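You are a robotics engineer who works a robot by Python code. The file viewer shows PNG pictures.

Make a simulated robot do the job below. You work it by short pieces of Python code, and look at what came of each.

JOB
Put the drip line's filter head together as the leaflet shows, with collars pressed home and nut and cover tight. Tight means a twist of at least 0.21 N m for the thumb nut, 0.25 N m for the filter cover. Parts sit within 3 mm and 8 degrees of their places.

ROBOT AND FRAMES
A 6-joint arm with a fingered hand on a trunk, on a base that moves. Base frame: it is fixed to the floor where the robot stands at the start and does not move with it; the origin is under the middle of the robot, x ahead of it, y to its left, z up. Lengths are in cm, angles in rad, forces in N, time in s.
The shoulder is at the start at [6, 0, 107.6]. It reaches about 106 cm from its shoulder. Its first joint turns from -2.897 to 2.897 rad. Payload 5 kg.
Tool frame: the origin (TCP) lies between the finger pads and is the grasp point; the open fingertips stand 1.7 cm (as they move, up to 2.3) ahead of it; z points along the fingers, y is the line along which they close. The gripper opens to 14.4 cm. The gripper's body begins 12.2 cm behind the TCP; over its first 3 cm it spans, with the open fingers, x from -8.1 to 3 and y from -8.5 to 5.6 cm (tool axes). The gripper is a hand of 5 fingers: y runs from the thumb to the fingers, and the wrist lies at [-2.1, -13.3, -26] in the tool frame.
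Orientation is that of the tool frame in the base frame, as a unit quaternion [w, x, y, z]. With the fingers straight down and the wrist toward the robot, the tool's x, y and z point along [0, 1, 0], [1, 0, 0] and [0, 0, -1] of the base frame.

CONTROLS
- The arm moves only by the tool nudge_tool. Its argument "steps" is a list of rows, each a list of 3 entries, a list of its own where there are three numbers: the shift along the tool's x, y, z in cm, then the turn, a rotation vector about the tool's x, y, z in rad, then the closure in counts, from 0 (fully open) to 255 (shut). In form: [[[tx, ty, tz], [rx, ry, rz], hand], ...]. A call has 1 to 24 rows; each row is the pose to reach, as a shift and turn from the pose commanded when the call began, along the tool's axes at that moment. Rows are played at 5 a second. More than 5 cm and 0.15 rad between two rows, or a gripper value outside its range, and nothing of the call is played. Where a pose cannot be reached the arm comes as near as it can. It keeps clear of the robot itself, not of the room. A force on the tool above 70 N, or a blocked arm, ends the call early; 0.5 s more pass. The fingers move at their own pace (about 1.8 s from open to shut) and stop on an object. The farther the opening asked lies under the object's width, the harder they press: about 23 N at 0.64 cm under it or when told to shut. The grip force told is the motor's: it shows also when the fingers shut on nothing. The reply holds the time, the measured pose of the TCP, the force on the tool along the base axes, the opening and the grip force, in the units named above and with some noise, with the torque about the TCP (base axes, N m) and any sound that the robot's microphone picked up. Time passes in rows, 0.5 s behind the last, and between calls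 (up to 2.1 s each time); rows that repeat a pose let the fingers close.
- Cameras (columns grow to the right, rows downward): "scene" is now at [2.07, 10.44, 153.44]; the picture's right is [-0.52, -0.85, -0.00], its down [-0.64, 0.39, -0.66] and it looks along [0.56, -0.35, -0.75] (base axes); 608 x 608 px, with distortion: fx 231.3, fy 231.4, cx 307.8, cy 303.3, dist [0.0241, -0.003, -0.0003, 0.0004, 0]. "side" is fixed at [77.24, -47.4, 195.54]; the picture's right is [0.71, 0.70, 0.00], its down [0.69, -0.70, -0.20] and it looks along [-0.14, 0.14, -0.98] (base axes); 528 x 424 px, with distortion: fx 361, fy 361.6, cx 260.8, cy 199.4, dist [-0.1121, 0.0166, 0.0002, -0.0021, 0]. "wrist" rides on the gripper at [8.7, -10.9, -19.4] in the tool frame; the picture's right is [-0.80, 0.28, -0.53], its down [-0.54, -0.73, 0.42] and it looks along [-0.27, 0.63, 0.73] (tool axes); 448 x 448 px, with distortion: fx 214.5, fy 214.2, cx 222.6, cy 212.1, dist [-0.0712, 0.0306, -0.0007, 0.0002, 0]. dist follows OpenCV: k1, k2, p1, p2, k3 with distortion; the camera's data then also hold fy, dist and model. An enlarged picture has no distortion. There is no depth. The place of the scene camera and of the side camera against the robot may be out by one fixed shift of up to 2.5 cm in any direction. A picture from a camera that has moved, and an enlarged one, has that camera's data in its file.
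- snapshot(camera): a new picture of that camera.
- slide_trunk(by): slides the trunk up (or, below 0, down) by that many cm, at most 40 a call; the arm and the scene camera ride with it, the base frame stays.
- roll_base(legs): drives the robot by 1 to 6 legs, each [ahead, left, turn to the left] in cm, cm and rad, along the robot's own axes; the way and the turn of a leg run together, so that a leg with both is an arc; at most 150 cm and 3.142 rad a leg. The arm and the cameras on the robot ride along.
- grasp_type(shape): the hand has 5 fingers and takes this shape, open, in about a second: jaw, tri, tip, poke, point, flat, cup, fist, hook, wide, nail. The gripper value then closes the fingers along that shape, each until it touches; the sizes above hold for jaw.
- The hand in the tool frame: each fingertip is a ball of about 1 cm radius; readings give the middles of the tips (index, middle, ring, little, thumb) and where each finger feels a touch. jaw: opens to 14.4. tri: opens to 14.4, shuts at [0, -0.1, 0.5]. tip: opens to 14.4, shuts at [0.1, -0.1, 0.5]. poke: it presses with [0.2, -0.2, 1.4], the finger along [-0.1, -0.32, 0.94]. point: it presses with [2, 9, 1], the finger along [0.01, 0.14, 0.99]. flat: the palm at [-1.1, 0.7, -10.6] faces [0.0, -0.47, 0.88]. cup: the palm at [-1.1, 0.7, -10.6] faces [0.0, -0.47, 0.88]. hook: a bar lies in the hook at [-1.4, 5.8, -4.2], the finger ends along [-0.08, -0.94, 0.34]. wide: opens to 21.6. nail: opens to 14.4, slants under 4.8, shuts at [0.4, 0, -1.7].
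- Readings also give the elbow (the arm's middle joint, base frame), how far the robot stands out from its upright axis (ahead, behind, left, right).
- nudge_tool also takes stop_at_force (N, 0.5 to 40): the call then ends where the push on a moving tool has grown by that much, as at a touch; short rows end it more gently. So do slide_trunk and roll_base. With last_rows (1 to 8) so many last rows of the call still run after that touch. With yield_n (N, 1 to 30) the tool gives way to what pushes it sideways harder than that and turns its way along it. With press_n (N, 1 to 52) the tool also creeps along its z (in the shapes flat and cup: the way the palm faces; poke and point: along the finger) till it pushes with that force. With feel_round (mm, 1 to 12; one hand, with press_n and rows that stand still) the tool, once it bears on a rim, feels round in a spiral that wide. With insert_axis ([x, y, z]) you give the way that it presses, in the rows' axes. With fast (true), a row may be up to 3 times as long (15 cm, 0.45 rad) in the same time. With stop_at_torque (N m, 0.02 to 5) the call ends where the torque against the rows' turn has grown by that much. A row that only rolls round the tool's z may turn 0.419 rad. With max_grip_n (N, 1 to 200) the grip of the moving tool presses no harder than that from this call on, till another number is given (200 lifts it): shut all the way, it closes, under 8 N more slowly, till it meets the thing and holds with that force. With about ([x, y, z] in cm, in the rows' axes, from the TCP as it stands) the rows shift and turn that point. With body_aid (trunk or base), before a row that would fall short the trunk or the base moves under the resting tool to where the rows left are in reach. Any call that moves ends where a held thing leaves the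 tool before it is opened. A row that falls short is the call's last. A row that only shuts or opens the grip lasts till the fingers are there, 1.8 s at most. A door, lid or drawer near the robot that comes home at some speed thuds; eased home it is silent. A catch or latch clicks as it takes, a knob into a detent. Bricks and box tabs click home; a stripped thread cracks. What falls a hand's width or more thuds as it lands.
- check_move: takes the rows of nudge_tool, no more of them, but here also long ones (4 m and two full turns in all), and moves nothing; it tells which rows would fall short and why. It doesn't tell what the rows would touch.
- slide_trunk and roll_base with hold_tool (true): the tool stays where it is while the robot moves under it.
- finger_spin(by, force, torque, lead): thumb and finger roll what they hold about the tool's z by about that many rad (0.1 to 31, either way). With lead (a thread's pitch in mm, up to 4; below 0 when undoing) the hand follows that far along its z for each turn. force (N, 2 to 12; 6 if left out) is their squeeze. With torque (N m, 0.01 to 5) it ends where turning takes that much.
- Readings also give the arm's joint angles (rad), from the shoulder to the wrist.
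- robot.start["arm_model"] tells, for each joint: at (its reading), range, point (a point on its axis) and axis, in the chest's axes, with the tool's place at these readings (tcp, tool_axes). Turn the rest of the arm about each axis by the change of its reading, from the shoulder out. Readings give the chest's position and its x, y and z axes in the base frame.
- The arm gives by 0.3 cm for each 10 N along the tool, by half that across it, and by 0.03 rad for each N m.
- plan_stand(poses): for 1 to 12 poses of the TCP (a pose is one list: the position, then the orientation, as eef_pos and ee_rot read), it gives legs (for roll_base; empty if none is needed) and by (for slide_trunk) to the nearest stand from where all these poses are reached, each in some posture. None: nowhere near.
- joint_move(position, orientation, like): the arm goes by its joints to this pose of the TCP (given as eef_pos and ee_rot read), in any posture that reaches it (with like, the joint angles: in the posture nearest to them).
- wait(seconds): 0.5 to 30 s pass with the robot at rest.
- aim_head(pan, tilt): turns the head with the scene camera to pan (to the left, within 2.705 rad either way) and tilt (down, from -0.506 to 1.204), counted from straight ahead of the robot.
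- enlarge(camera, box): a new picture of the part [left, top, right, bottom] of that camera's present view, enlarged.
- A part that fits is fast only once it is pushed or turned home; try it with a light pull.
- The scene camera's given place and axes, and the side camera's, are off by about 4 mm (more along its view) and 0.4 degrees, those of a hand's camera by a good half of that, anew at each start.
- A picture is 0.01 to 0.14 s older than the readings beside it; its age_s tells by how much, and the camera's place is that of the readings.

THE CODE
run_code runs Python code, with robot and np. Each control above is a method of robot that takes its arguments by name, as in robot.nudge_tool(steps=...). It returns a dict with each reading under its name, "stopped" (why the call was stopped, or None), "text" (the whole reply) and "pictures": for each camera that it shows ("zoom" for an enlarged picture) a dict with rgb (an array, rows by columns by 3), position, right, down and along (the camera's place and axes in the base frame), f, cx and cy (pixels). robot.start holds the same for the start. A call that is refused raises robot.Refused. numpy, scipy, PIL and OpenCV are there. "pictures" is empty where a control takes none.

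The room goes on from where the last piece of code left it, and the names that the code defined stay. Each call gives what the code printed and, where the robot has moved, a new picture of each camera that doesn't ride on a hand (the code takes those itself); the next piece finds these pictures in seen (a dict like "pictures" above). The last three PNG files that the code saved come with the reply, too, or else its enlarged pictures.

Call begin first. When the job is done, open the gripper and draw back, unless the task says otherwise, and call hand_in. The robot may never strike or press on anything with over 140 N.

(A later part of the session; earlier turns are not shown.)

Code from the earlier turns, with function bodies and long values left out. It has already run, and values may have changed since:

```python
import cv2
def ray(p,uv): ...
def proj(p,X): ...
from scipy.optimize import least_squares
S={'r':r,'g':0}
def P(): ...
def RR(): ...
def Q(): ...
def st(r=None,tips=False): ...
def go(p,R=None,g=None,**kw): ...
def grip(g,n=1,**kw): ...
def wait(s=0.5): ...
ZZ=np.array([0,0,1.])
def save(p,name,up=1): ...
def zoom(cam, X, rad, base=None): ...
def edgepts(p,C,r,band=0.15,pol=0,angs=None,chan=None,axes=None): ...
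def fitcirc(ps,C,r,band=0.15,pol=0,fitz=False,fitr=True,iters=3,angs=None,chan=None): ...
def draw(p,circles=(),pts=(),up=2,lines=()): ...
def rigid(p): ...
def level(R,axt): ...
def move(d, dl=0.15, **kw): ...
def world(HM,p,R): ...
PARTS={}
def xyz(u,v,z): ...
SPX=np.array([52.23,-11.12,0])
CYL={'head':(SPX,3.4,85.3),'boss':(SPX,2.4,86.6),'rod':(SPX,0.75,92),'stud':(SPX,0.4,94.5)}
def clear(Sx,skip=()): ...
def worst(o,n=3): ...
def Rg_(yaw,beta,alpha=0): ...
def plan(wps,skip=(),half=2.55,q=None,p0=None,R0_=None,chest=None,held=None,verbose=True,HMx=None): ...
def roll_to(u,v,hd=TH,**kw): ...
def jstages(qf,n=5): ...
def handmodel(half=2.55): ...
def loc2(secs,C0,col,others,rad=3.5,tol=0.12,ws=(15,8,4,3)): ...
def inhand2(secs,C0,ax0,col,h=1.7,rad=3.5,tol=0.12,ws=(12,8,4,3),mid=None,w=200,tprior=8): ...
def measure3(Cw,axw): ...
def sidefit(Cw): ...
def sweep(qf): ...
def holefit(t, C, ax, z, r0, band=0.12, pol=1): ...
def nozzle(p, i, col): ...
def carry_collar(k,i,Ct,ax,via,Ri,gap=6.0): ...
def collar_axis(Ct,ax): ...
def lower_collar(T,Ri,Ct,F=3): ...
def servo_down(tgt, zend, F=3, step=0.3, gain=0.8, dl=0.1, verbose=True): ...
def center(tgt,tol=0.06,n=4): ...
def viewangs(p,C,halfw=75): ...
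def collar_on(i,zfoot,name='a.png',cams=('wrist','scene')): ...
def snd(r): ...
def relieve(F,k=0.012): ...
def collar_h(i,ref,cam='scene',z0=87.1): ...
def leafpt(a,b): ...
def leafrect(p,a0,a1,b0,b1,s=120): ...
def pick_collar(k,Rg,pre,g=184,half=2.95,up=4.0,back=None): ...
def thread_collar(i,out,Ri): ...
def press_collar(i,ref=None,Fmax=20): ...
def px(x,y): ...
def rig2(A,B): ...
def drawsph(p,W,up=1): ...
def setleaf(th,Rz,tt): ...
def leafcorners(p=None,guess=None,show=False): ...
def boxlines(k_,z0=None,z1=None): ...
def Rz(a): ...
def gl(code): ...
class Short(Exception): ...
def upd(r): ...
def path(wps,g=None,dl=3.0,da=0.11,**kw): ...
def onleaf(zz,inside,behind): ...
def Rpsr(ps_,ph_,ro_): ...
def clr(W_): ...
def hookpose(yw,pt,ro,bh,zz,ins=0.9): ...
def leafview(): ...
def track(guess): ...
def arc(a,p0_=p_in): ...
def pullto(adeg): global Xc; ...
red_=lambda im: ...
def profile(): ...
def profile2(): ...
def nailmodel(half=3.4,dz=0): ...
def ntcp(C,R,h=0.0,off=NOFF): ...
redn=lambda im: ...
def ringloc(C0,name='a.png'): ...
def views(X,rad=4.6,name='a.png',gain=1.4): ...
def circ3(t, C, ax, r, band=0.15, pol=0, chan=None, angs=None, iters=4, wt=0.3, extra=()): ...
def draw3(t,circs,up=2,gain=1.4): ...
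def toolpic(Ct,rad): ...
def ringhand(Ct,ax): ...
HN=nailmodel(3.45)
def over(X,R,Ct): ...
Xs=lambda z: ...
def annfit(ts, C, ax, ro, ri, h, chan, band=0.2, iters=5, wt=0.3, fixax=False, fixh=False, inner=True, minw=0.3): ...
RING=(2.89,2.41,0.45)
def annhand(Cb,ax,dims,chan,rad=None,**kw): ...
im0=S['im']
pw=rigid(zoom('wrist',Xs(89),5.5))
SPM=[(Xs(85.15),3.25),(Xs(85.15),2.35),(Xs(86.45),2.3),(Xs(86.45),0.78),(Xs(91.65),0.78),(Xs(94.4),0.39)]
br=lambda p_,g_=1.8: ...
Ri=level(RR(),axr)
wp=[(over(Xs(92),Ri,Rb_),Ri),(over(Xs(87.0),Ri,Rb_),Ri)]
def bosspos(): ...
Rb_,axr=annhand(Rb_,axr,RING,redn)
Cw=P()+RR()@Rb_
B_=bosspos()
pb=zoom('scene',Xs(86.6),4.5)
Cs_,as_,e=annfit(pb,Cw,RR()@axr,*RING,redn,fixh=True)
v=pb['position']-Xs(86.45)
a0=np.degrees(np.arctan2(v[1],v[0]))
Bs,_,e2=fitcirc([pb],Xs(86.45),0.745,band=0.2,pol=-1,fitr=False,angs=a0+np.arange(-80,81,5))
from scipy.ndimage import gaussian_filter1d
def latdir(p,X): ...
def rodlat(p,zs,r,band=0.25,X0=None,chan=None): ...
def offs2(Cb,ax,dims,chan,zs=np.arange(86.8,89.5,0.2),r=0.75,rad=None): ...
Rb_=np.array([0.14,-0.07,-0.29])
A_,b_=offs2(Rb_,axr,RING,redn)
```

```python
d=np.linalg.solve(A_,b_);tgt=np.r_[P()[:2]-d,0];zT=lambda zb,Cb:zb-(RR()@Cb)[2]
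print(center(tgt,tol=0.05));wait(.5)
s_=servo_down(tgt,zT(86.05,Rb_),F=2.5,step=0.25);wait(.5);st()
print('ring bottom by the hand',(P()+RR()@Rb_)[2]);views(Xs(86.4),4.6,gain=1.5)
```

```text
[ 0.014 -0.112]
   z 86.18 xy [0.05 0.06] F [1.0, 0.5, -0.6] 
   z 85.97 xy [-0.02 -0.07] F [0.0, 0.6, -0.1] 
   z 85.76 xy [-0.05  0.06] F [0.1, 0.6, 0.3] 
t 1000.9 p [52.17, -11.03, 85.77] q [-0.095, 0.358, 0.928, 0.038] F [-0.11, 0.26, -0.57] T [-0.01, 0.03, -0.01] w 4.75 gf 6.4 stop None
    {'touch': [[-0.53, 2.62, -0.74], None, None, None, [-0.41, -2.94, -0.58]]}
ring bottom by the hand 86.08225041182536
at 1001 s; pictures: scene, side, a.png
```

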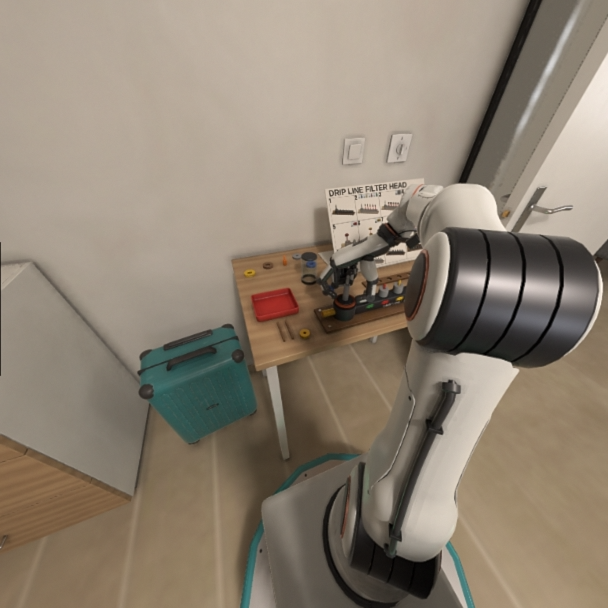

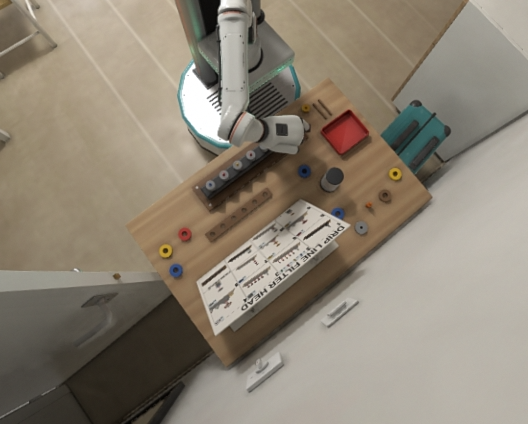

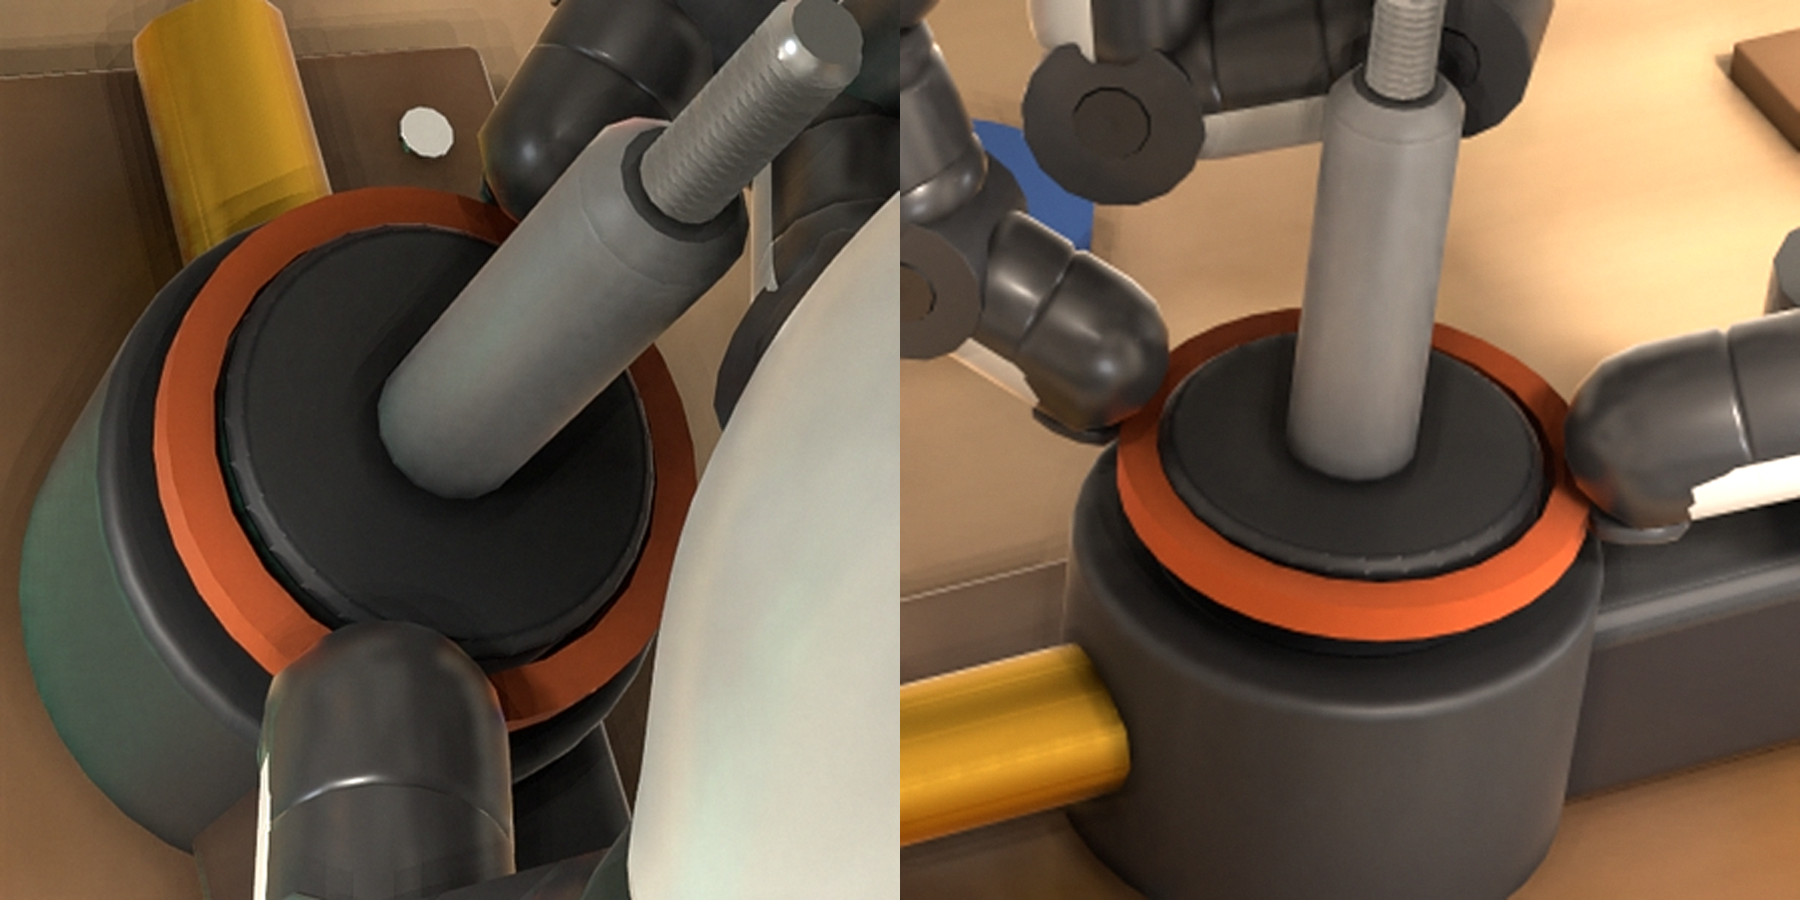

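```python
s_=servo_down(tgt,zT(85.75,Rb_),F=2.5,step=0.2);wait(.5)
grip(160,3,max_grip_n=6);wait(.5);st(tips=True)
r=move([0,0,3],dl=0.4,stop_at_force=3);wait(.5);st()
pb=zoom('scene',Xs(85.8),4.5);m,hw,sd,l=rodlat(pb,np.arange(86.8,89.5,0.2),0.78)
Cs_,as_,e=annfit(pb,Xs(85.15),ZZ,*RING,redn,inner=False,wt=1)
pw=rigid(zoom('wrist',Xs(85.8),4.5))
cs=[(Xs(85.15),ZZ,2.89),(Xs(85.6),ZZ,2.89),(Xs(86.45),ZZ,2.33)]
print(Cs_-Xs(85.15),as_,e);save(np.hstack([cv2.resize(draw3(p_,cs,gain=1.6),(900,900)) for p_ in (pw,pb)]),'a.png')
```

```text
z 85.52 xy [-0.16  0.08] F [-0.4, 0.3, 0.0] 
   z 85.48 xy [ 0.06 -0.1 ] F [-0.8, 0.9, -0.5] 
   z 85.52 xy [ 0.07 -0.02] F [-0.1, 0.2, 1.2] 
   z 85.33 xy [-0.05  0.04] F [-0.8, 1.0, -0.9] 
t 1006.5 p [52.17, -11.05, 85.32] q [-0.095, 0.358, 0.928, 0.038] F [0.06, 0.22, 0.06] T [-0.01, 0.03, 0.01] w 5.39 gf 0.1 stop None
    tips [[0.09, 3.63, -0.94], [-1.23, -0.48, -6.67], [-3.51, -1.02, -7.85], [-5.02, -1.13, -8.84], [0.09, -3.84, -1.23]] J [0.632, 0.169, 0.0, 1.637, 0.035, 1.897, -2.217]
t 1008.9 p [52.36, -11.1, 88.39] q [-0.095, 0.358, 0.928, 0.039] F [0.23, -0.04, -0.01] T [-0.02, -0.03, 0.0] w 5.39 gf 0.0 stop None
[-0.432  0.41   0.421] [-0.005  0.009  1.   ] (0.005, 60, 1.0)
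at 1009 s; pictures: scene, side, a.png
```

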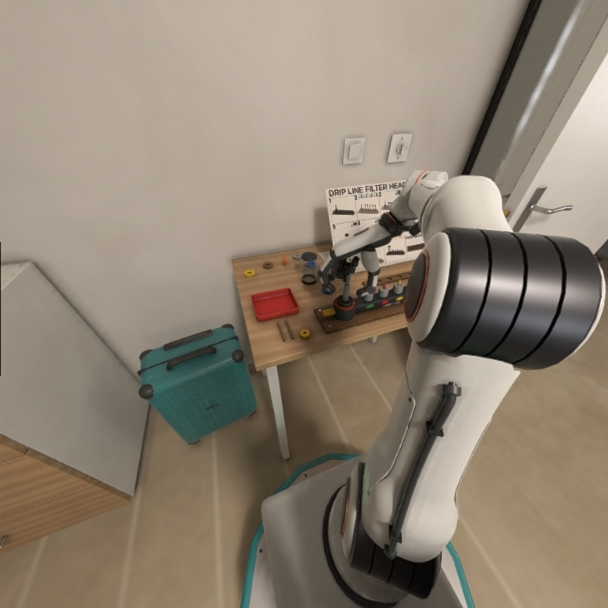

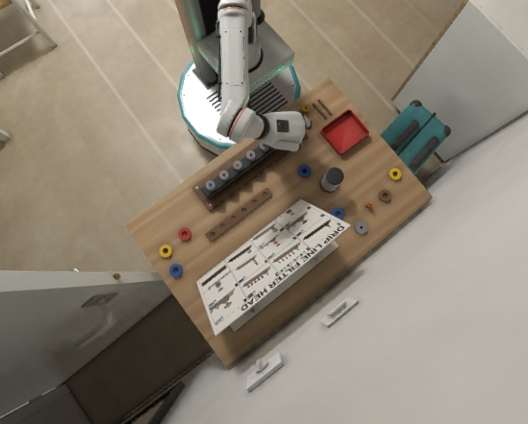

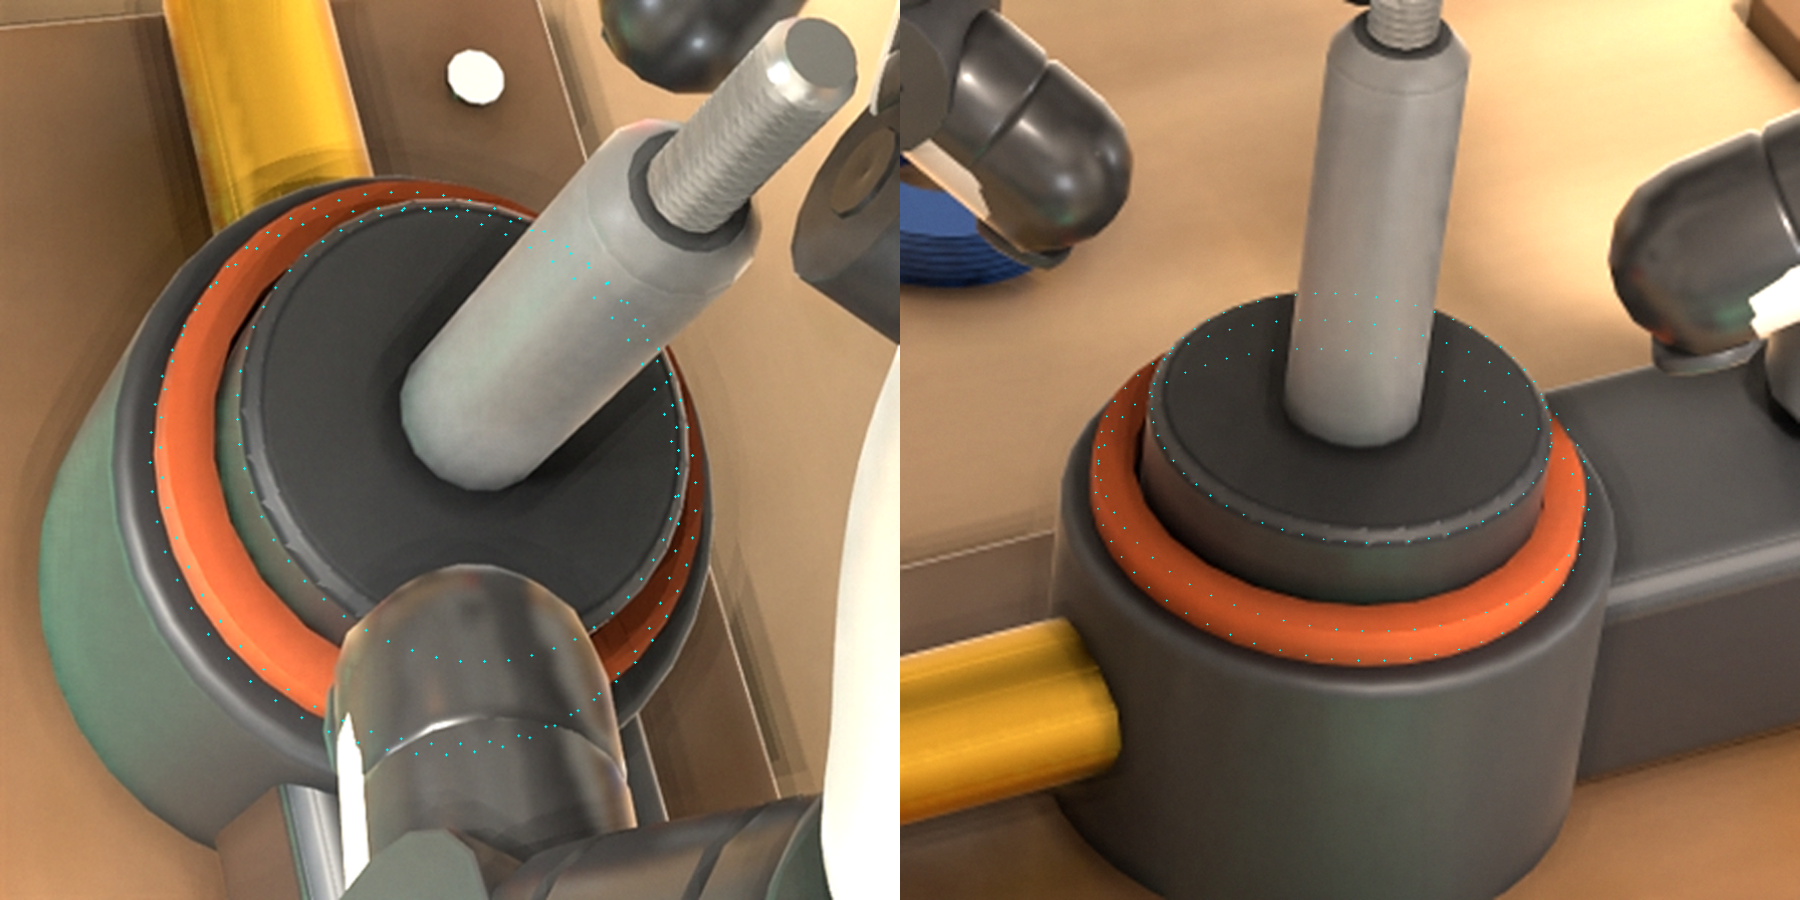

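```python
CYL['oringP']=(SPX,2.9,85.6)
r=move([0,0,11],dl=1.2);grip(176,2)
HN=nailmodel(3.3)
def nsearch(k,beta=8,yaws=range(-100,101,10),skip=(),HMx=None):
    HMx=np.vstack([HN if HMx is None else HMx,[[-2.1,-13.3,-26,6.8]]]);o=[]
    for y in yaws:
        R=Rg_(y,beta,0);t=ntcp(PARTS[k],R,0,np.array([0.25,0,-0.25]));c_=clear(world(HMx,t,R),skip=(k,'table')+tuple(skip));w=worst(c_,1)[0];o.append('%d:%.1f(%s)'%(y,w[1],w[0][:4]))
    print(k,' '.join(o))
order=['rd','y2','y1','b3','b1','b2','plate']
for i,k in enumerate(order): nsearch(k,skip=order[:i])
```

```text
rd -100:0.2(y2) -90:0.1(y2) -80:0.2(y2) -70:0.7(y2) -60:1.5(y2) -50:1.9(y2) -40:1.9(y2) -30:2.0(y2) -20:2.0(y2) -10:2.0(y2) 0:2.3(y2) 10:2.1(rack) 20:1.3(rack) 30:0.6(rack) 40:0.2(rack) 50:-1.6(door) 60:-2.3(door) 70:-2.0(door) 80:-1.2(door) 90:0.1(y2) 100:0.3(y2)
y2 -100:3.0(door) -90:3.0(door) -80:3.2(door) -70:2.9(b3) -60:2.2(b3) -50:1.4(b3) -40:0.5(b3) -30:0.0(b3) -20:-0.1(b3) -10:-0.1(b3) 0:-0.0(b3) 10:0.1(door) 20:-2.0(hand) 30:-3.7(hand) 40:-4.8(hand) 50:-5.3(hand) 60:-7.7(door) 70:-8.1(door) 80:-5.7(door) 90:-3.4(door) 100:-2.4(latc)
y1 -100:1.5(brow) -90:0.8(brow) -80:0.4(brow) -70:0.4(brow) -60:0.6(brow) -50:1.2(brow) -40:2.0(brow) -30:2.0(brow) -20:2.0(brow) -10:2.0(brow) 0:2.0(brow) 10:2.0(brow) 20:2.5(brow) 30:3.0(brow) 40:3.5(brow) 50:3.6(brow) 60:2.7(brow) 70:1.7(brow) 80:0.8(brow) 90:0.2(wall) 100:-1.8(wall)
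b3 -100:2.6(door) -90:3.3(door) -80:3.1(door) -70:2.0(door) -60:1.1(door) -50:0.5(door) -40:0.4(door) -30:0.5(door) -20:0.4(door) -10:-0.1(door) 0:-1.2(door) 10:-3.2(door) 20:-5.1(door) 30:-7.2(door) 40:-8.8(door) 50:-6.3(door) 60:-6.4(hand) 70:-6.2(hand) 80:-4.8(hand) 90:-3.7(door) 100:-1.4(door)
b1 -100:1.8(plat) -90:1.8(rod) -80:1.6(rod) -70:1.9(stud) -60:1.6(stud) -50:1.2(stud) -40:1.1(stud) -30:1.2(plat) -20:1.0(plat) -10:0.5(cove) 0:-0.7(cove) 10:-1.6(cove) 20:-2.0(cove) 30:-1.6(cove) 40:-0.7(cove) 50:-0.9(cove) 60:-1.7(cove) 70:-2.1(cove) 80:-3.4(cove) 90:-3.4(cove) 100:-2.2(cove)
b2 -100:-0.3(cove) -90:0.1(leaf) -80:-0.8(leaf) -70:-1.6(leaf) -60:-1.5(leaf) -50:-1.9(leaf) -40:-2.4(leaf) -30:-2.4(leaf) -20:-2.0(leaf) -10:-2.4(leaf) 0:-2.5(leaf) 10:-2.7(leaf) 20:-2.9(leaf) 30:-2.8(leaf) 40:-3.8(leaf) 50:-3.6(leaf) 60:-4.9(leaf) 70:-6.7(leaf) 80:-5.8(leaf) 90:-3.8(leaf) 100:-1.9(leaf)
plate -100:-0.2(wall) -90:0.6(oran) -80:-0.3(oran) -70:-0.9(oran) -60:-0.5(oran) -50:0.5(oran) -40:1.4(wall) -30:0.8(wall) -20:0.4(wall) -10:0.2(wall) 0:-1.3(leaf) 10:-3.1(leaf) 20:-4.3(leaf) 30:-5.2(leaf) 40:-7.2(leaf) 50:-5.3(leaf) 60:-3.0(leaf) 70:-1.9(leaf) 80:-3.8(wall) 90:-6.1(wall) 100:-8.1(wall)
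at 1013 s; pictures: scene, side
```

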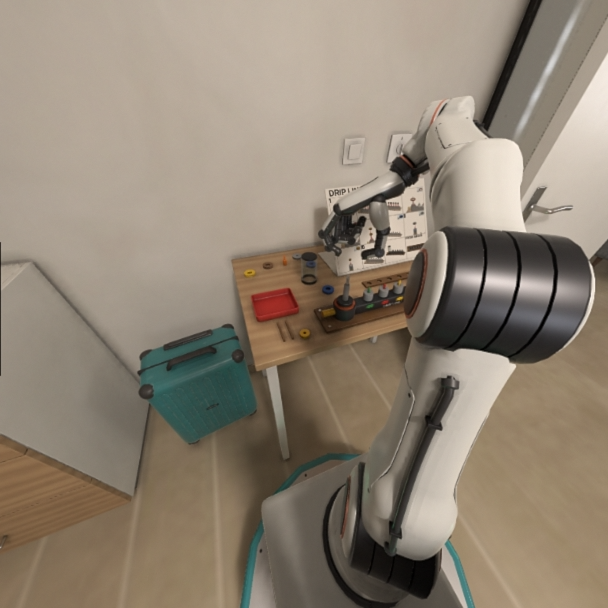

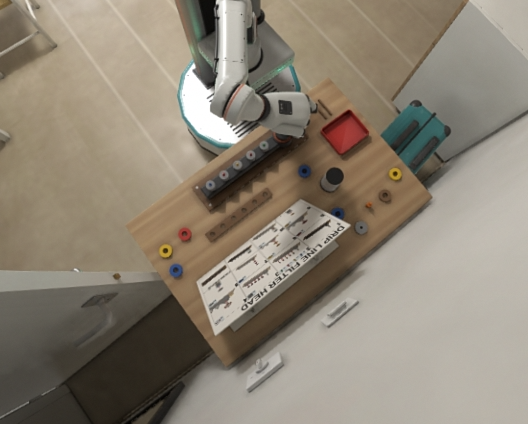

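```python
r=roll_to(5,2.5)
k='rd';Rg=Rg_(-20,8,0);NO2=np.array([0.25,0,-0.25]);tg=ntcp(PARTS[k],Rg,0,NO2)
pre=[(tg+xyz(-2,6,17),Rg),(tg+[0,0,4],Rg)]
ok=plan(pre+[(tg+[0,0,0.6],Rg)],HMx=HN,skip=(k,'table'))
if ok:
    path(pre,dl=2.2);wait(.5);st(tips=True)
    pz=rigid(zoom('wrist',PARTS[k]+[0,0,0.45],3.0));C_,a_,e=annfit(pz,PARTS[k],ZZ,1.99,0.82,0.9,redn,band=0.35,fixax=True,fixh=True,inner=False);print(C_,e)
    save(draw3(pz,[(C_,ZZ,1.99),(C_+ZZ*0.9,ZZ,1.99),(C_+ZZ*0.9,ZZ,0.85),(C_,ZZ,0.85)],up=2.5),'a.png')
```

```text
[5.6, 1.69, -0.13] [5.332 2.406 0.   ] None [5.3, 1.75, 81.85]
0 ok  err 0.0 step 0.07 J6 1.56 marg 0.58 hand [('stud', 8.5), ('d4n', 9.5), ('d3n', 10.1)] arm [('door', 20.8), ('table', 23.9)] [ 0.98  0.38  1.06  0.08  1.56 -1.21]
1 ok  err 0.0 step 0.03 J6 1.33 marg 1.05 hand [('table', 4.3), ('y2', 6.0), ('rack', 6.0)] arm [('door', 14.9), ('handle', 15.7)] [ 1.01  0.55  1.13  0.22  1.33 -1.29]
2 ok  err 0.0 step 0.04 J6 1.25 marg 1.13 hand [('table', 0.9), ('y2', 2.6), ('b3', 4.2)] arm [('door', 14.9), ('latch', 15.4)] [ 1.01  0.56  1.2   0.27  1.25 -1.31]
t 1019.9 p [52.38, -55.45, 83.66] q [-0.043, 0.816, 0.574, 0.059] F [-0.14, 0.09, -0.03] T [-0.01, -0.03, 0.01] w 4.37 gf 0.1 stop None
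    tips [[0.24, 3.27, -1.65], [-1.29, -0.5, -6.67], [-3.51, -0.98, -7.88], [-5.02, -1.13, -8.84], [0.18, -3.36, -1.7]] J [1.009, 0.555, 0.0, 1.127, 0.222, 1.33, -1.29]
[ 52.45  -55.434  80.02 ] (0.01, 69, 1.0)
at 1020 s; pictures: scene, side, a.png
```

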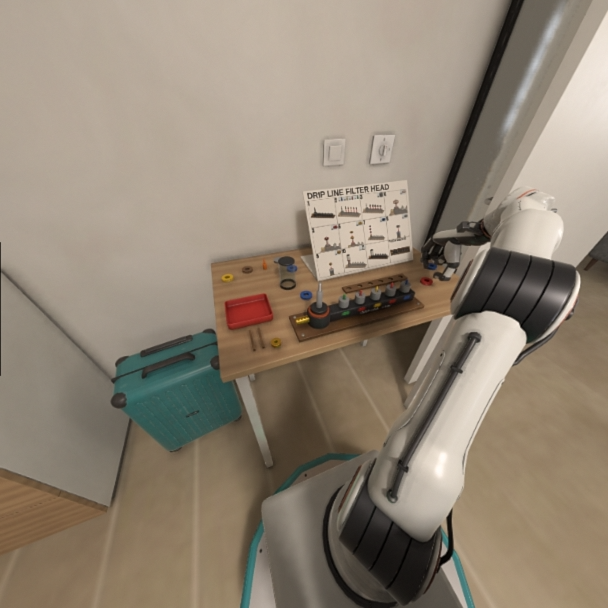

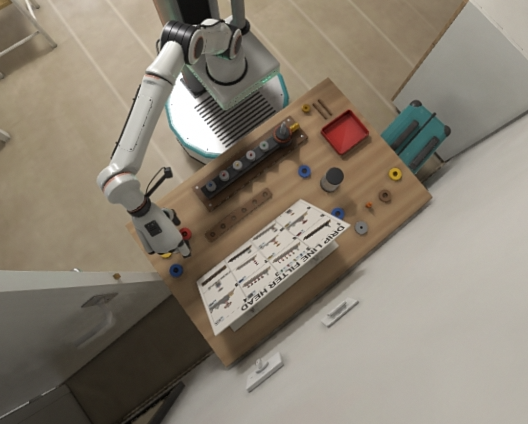

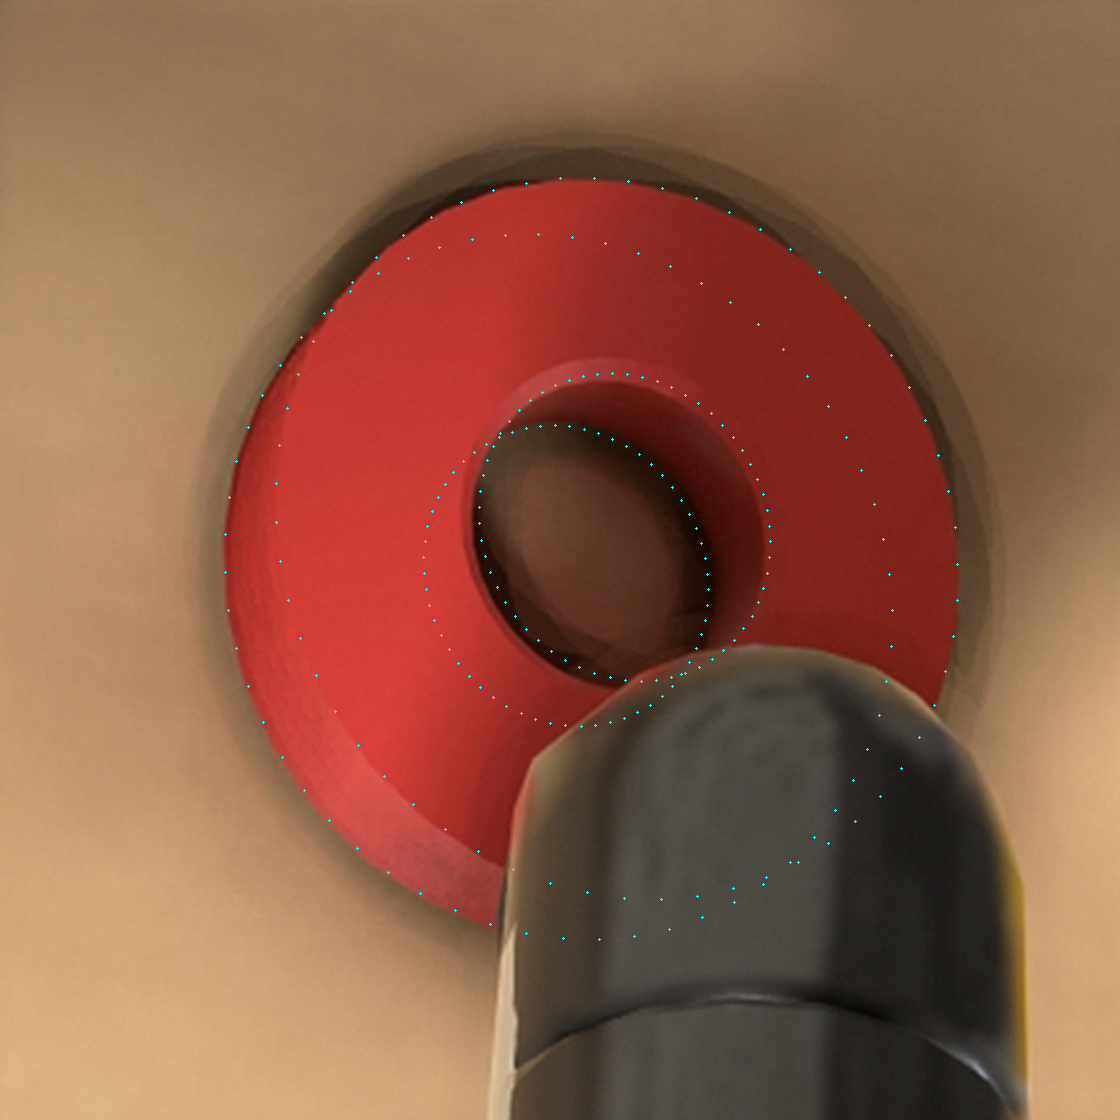

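```python
DISC=(1.99,0.88,0.9)
yeln=lambda im:(im[...,1]-im[...,2])/(im.sum(-1)+3)*400
blun=lambda im:(im[...,2]-im[...,0])/(im[...,0]+im[...,2]+4)*255
def discloc(k,dims,chan,band=0.35):
    pz=rigid(zoom('wrist',PARTS[k]+[0,0,dims[2]/2],dims[0]*1.5));C_,a_,e=annfit(pz,PARTS[k],ZZ,*dims,chan,band=band,fixax=True,fixh=True,inner=False)
    print('loc',C_,e);S['im']=draw3(pz,[(C_,ZZ,dims[0]),(C_+ZZ*dims[2],ZZ,dims[0]),(C_+ZZ*dims[2],ZZ,dims[1])],up=1.4);S['e']=e;return np.r_[C_[:2],PARTS[k][2]]
def nail_down(k,Rg,dims,chan,off=NO2,back=None):
    C_=discloc(k,dims,chan)
    if np.linalg.norm(C_-PARTS[k])>0.7 or S['e'][1]<35 or S['e'][2]<0.7: save(S['im'],'a.png');print('CHECK');return False
    PARTS[k]=C_;tg=ntcp(C_,Rg,0,off)
    r=go(tg+[0,0,dims[2]+0.4],Rg,dl=0.5,stop_at_force=3);wait(.5)
    if r['stopped']: st();return False
    C_=discloc(k,dims,chan,0.25);PARTS[k]=C_;tg=ntcp(C_,RR(),0,off);center(tg,tol=0.1)
    s_=servo_down(tg,tg[2]-0.5,F=2.5,step=0.45,dl=0.15,verbose=False);F=wait(.5)['mean force'];print('down: z-tg %.2f'%(P()[2]-tg[2]),F,S['r'].get('touch'),(P()-tg)[:2])
    return s_ is not None and abs(P()[2]-tg[2])<0.35
def nail_close(k,dims,chan,F=6):
    if S['r']['mean force'][2]<1.0: move([0,0,-0.08],dl=0.08)
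    Cb=RR().T@(PARTS[k]-P());ax=RR().T@ZZ
    grip(255,8,max_grip_n=F);wait(.5);st(tips=True);Cb,ax=annhand(Cb,ax,dims,chan,inner=False,band=0.3);im0=S['im']
    move([0,0,1.2],dl=0.3);wait(1);st();Cb,ax=annhand(Cb,ax,dims,chan,inner=False)
    pb=zoom('scene',P(),5);save(np.hstack([cv2.resize(i_,(660,660)) for i_ in (im0,S['im'],np.clip(pb['rgb']*1.4,0,255).astype(np.uint8))]),'a.png');return Cb,ax
if nail_down(k,Rg,DISC,redn): Cb,ax=nail_close(k,DISC,redn)
```

```text
loc [ 52.447 -55.439  80.02 ] (0.01, 69, 1.0)
loc [ 52.373 -55.464  80.02 ] (0.01, 70, 0.99)
down: z-tg -0.31 [0.19, -0.23, 1.48] [None, None, None, None, [-0.46, -2.45, -0.72]] [-0.021 -0.034]
t 1031.2 p [52.27, -55.69, 79.41] q [-0.037, 0.818, 0.571, 0.057] F [0.02, -0.11, 0.23] T [-0.01, 0.01, 0.02] w 3.38 gf 6.0 stop None
    {'touch': [[0.4, 1.89, -1.54], None, None, None, [0.18, -1.97, -1.45]]}
    tips [[0.28, 2.69, -1.6], [-1.22, -0.3, -8.3], [-3.55, -0.66, -9.35], [-5.18, -0.77, -10.08], [0.26, -2.77, -1.75]] J [1.009, 0.56, 0.0, 1.223, 0.291, 1.216, -1.312]
bottom in tool [ 0.466 -0.038 -0.617] [ 0.127 -0.004 -0.992] tilt 0.7 (0.004, 65, 0.92)
t 1033.2 p [52.23, -55.56, 80.55] q [-0.037, 0.818, 0.571, 0.057] F [0.16, 0.22, -0.03] T [0.0, -0.02, 0.0] w 3.38 gf 5.7 stop None
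    {'touch': [[0.38, 1.93, -1.57], None, None, None, [0.16, -1.99, -1.49]]}
bottom in tool [ 0.443 -0.018 -0.543] [ 0.133 -0.016 -0.991] tilt 1.2 (0.004, 63, 0.95)
at 1033 s; pictures: scene, side, a.png
```

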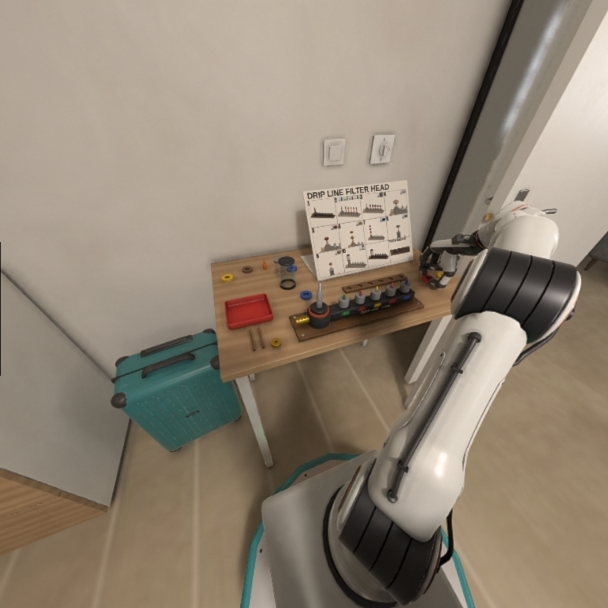

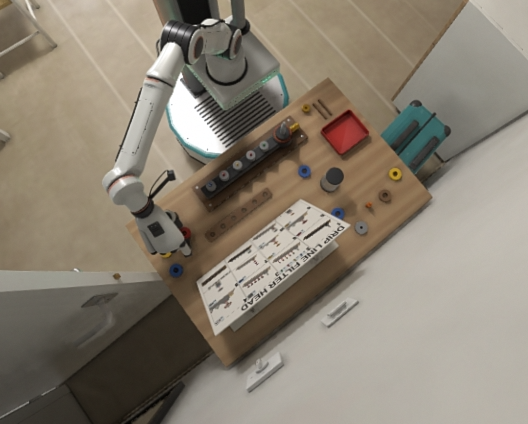

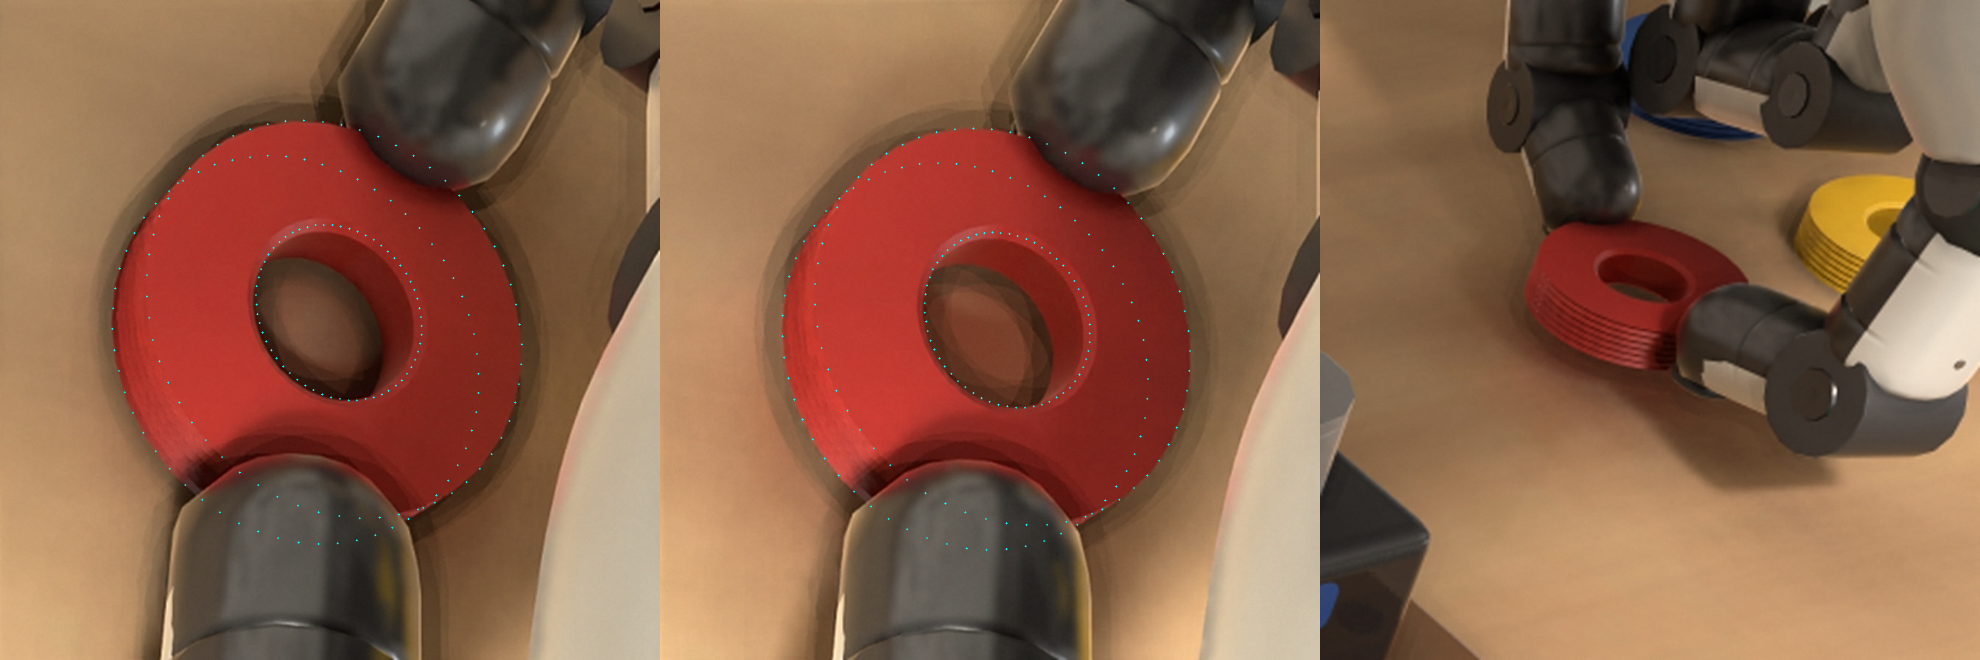

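```python
for i in range(3):
    wait(3);print(S['r']['gripper_width'],S['r']['touch']);Cb,ax=annhand(Cb,ax,DISC,redn,inner=False)
```

```text
3.38 [[0.34, 1.87, -1.48], None, None, None, [0.25, -2.0, -1.49]]
bottom in tool [ 0.442 -0.021 -0.544] [ 0.133 -0.016 -0.991] tilt 1.2 (0.005, 65, 0.92)
3.37 [[0.38, 1.91, -1.53], None, None, None, [0.15, -1.98, -1.4]]
bottom in tool [ 0.468 -0.025 -0.545] [ 0.134 -0.015 -0.991] tilt 1.1 (0.004, 64, 0.94)
3.37 [[0.36, 1.87, -1.57], None, None, None, [0.15, -1.96, -1.4]]
bottom in tool [ 0.467 -0.018 -0.538] [ 0.132 -0.018 -0.991] tilt 1.3 (0.004, 64, 0.94)
at 1042 s; pictures: scene, side, 1690_zoom.png, 1693_zoom.png, 1696_zoom.png
```

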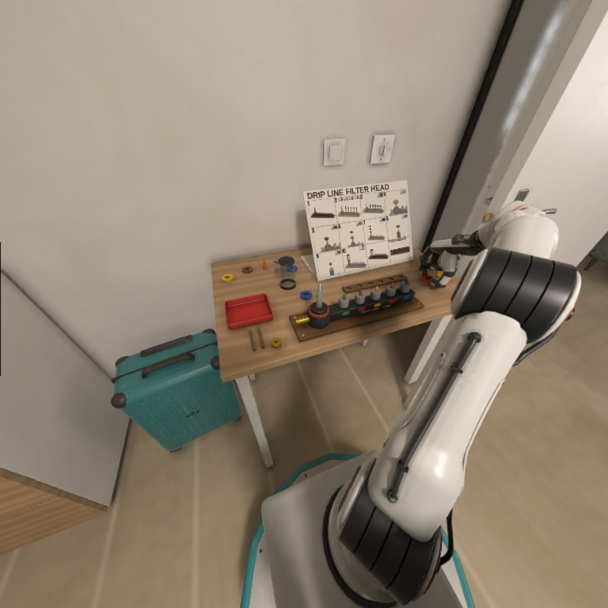

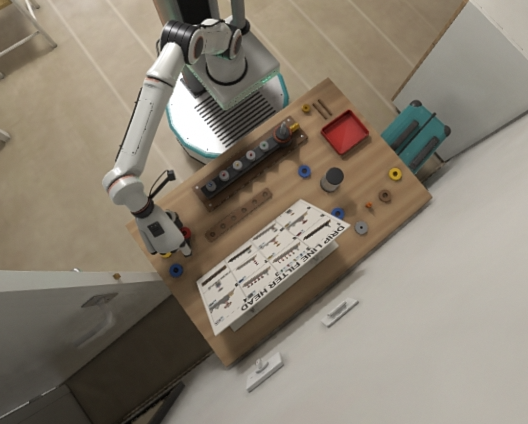

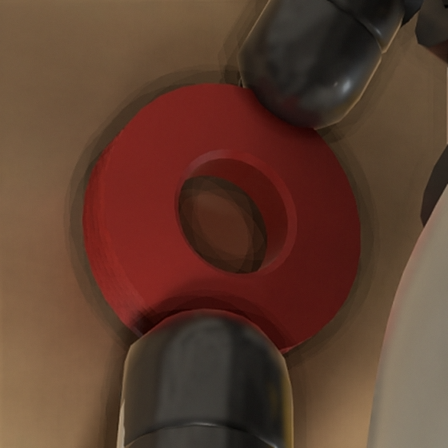

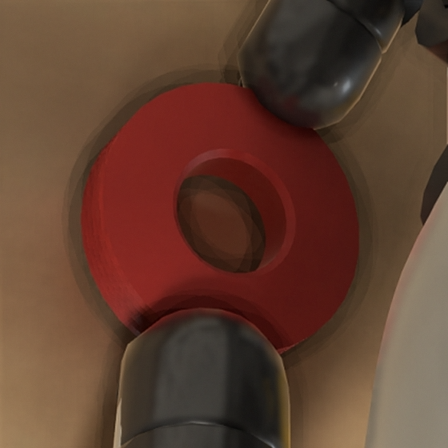

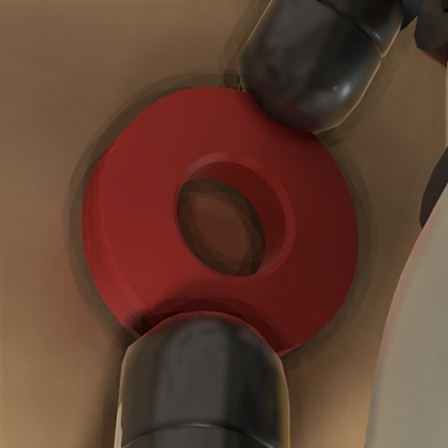

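```python
def to_spindle(k,Cb,ax,dims,chan,via,yaw=45,zstop=92.7,beta=8):
    CYL.pop(k,None);Ri=level(Rg_(yaw,beta,0),ax);HH=np.vstack([nailmodel(2.7),[np.r_[Cb+ax*0.45,0.5]]])
    wp=via+[(over(Xs(98.5),Ri,Cb),Ri),(over(Xs(95.6),Ri,Cb),Ri)]
    if not plan(wp,HMx=HH,skip=('table','stud'),verbose=False): plan(wp,HMx=HH,skip=('table','stud'));print('NOT RUN');return None
    path(wp,dl=1.6,da=0.08);wait(.5);st();Cb,ax=annhand(Cb,ax,dims,chan,inner=False,band=0.3)
    if S['e'][1]<35 or S['e'][2]<0.7 or (RR()@ax)[2]<0.99: save(S['im'],'a.png');print('CHECK');return None
    Ri=level(RR(),ax);t_=over(Xs(95.0),Ri,Cb);go(t_,Ri,dl=0.3);center(t_,tol=0.08)
    return Cb,ax
def onto_rod(Cb,ax,dims,chan,zb=92.6):
    t_=over(Xs(zb),RR(),Cb);s_=servo_down(t_,t_[2],F=2.5,step=0.8,dl=0.2,verbose=False);wait(.5);print('stop',s_,'bottom z',(P()+RR()@Cb)[2])
    A_,b_=offs2(Cb,ax,dims,chan,zs=np.arange(87.0,89.5,0.2),r=0.79,rad=5.0);d=np.linalg.solve(A_,b_);print('offset',d,'by the hand',(P()+RR()@Cb-SPX)[:2]);save(S['im'],'a.png');return d
o=to_spindle(k,Cb,ax,DISC,redn,[(P()+[0,0,7],Rg),(P()+xyz(1,8,16),Rg)])
if o: Cb,ax=o;d=onto_rod(Cb,ax,DISC,redn)
```

```text
t 1051.9 p [52.53, -11.46, 94.77] q [-0.067, 0.383, 0.921, 0.016] F [-0.02, -0.23, -0.09] T [-0.03, 0.02, -0.03] w 3.32 gf 5.8 stop None
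    {'touch': [[0.28, 1.88, -1.36], None, None, None, [0.22, -2.06, -1.47]]}
bottom in tool [ 0.426  0.039 -0.455] [ 0.143  0.016 -0.99 ] tilt 2.2 (0.004, 64, 0.97)
stop None bottom z 92.44876134962635
  wrist lateral -0.090 dir [-0.31  0.95] rod 0.085 hw 0.810 sd 0.043 tilt [-0.139 -0.104] (0.01, 105, 0.86)
  scene lateral -0.036 dir [0.52 0.86] rod -0.015 hw 0.800 sd 0.007 tilt [-0.139 -0.097] (0.012, 106, 0.75)
offset [ 0.055 -0.076] by the hand [-0.023  0.017]
at 1058 s; pictures: scene, side, a.png
```

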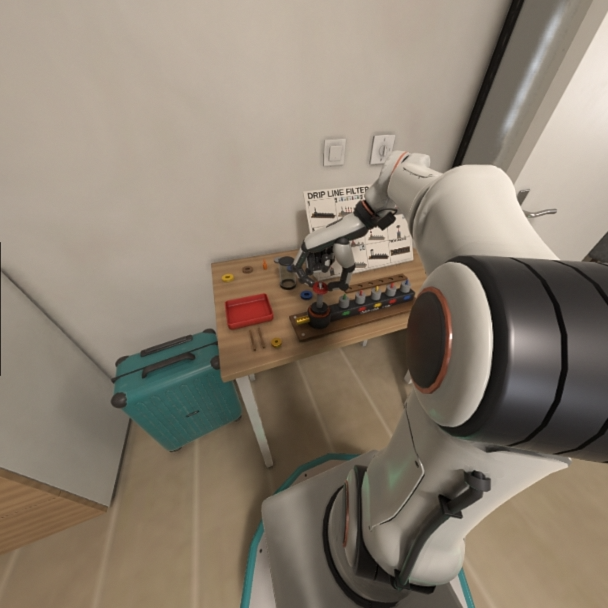

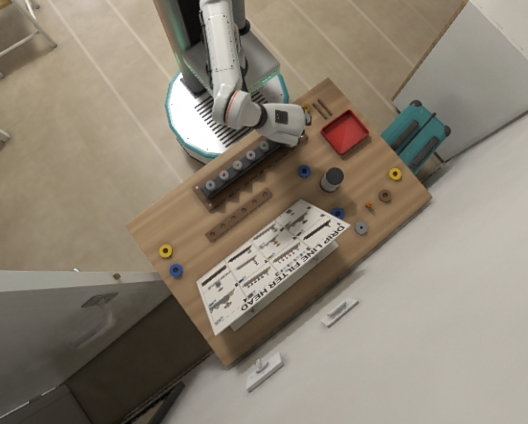

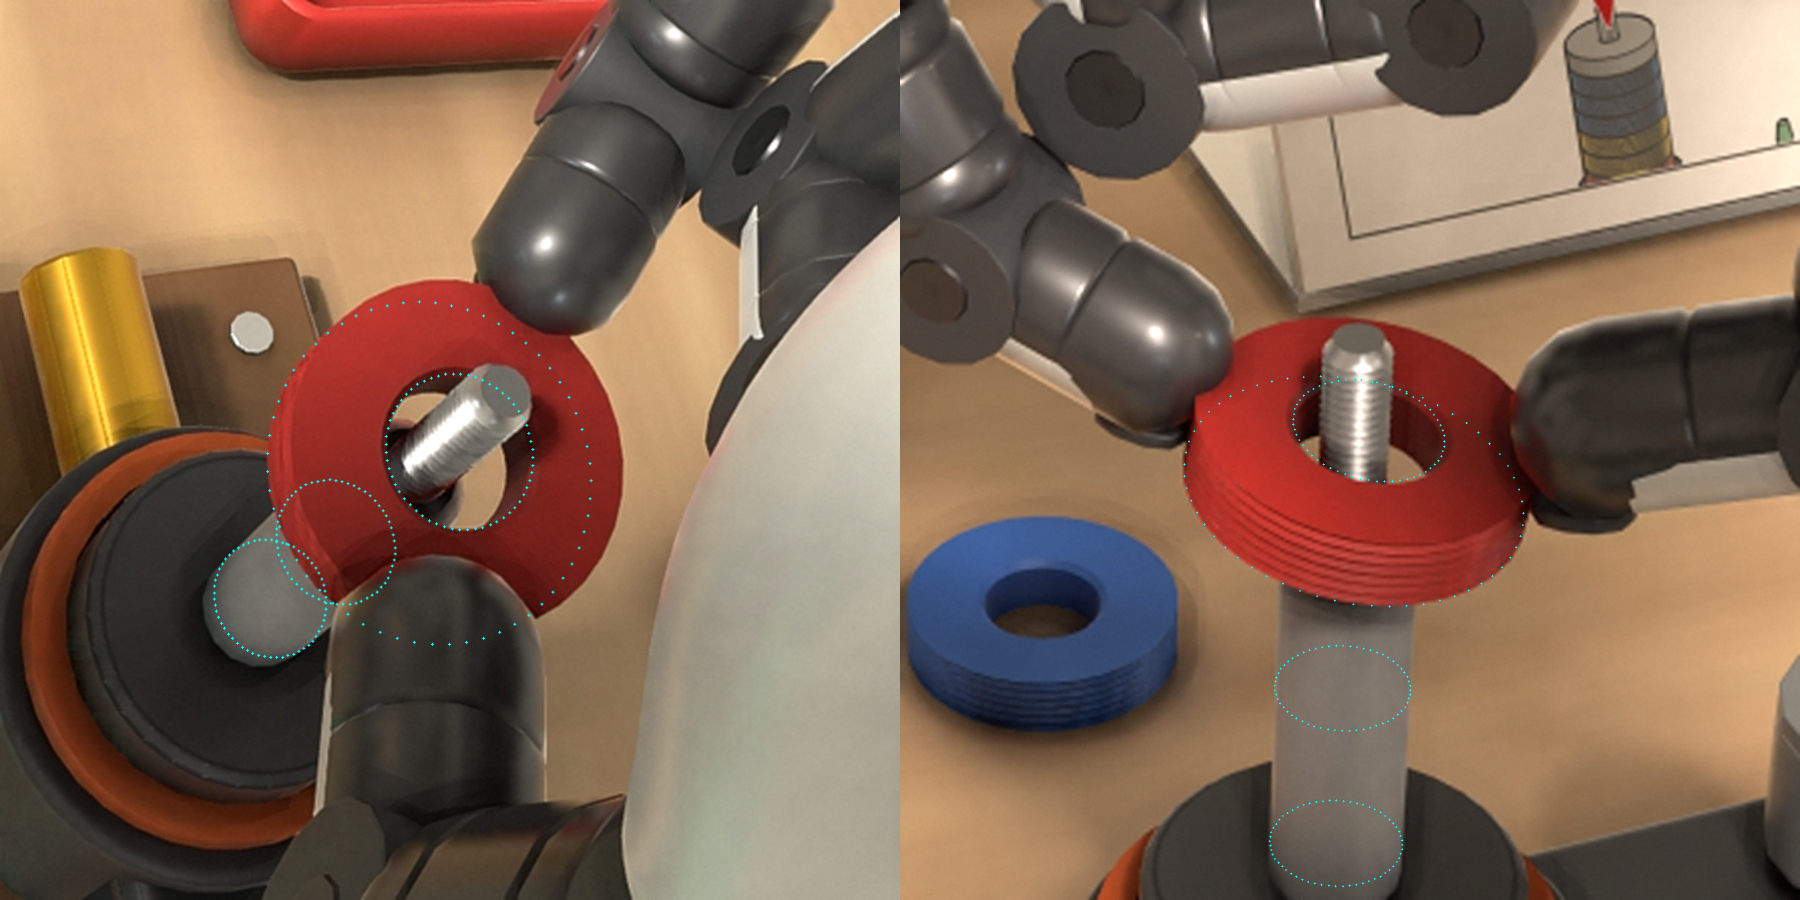

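```python
st(tips=True)
a0=RR().T@np.array([-0.139,-0.1,0.985]);Cb,ax=annhand(Cb,a0,DISC,redn,band=0.3)
wait(1.5);Cb,ax=annhand(Cb,ax,DISC,redn);print(S['r']['touch'])
Ri=level(RR(),ax);print('clear',worst(clear(world(nailmodel(2.7),over(Xs(86.8),Ri,Cb),Ri)),6))
save(S['im'],'a.png')
```

```text
t 1058.4 p [52.44, -11.38, 91.94] q [-0.06, 0.381, 0.922, 0.033] F [-0.06, -0.08, 0.18] T [0.01, 0.04, -0.02] w 3.22 gf 5.7 stop None
    {'touch': [[0.18, 1.84, -1.36], None, None, None, [0.03, -2.0, -0.84]]}
    tips [[0.31, 2.62, -1.68], [-1.22, -0.3, -8.3], [-3.65, -0.62, -9.25], [-5.18, -0.77, -10.08], [0.17, -2.77, -1.77]] J [0.506, -0.03, 0.0, 1.696, 0.099, 1.827, -2.004]
bottom in tool [ 0.349  0.067 -0.25 ] [ 0.151 -0.152 -0.977] tilt 9.7 (0.006, 104, 0.95)
bottom in tool [ 0.352  0.049 -0.277] [ 0.153 -0.154 -0.976] tilt 9.8 (0.006, 104, 0.96)
[[0.23, 1.81, -1.32], None, None, None, [-0.03, -2.01, -0.79]]
clear [('boss', 0.2), ('rod', 0.6), ('stud', 1.0), ('oringP', 1.1), ('head', 1.5), ('k0', 2.5)]
at 1060 s; pictures: scene, side, a.png
```

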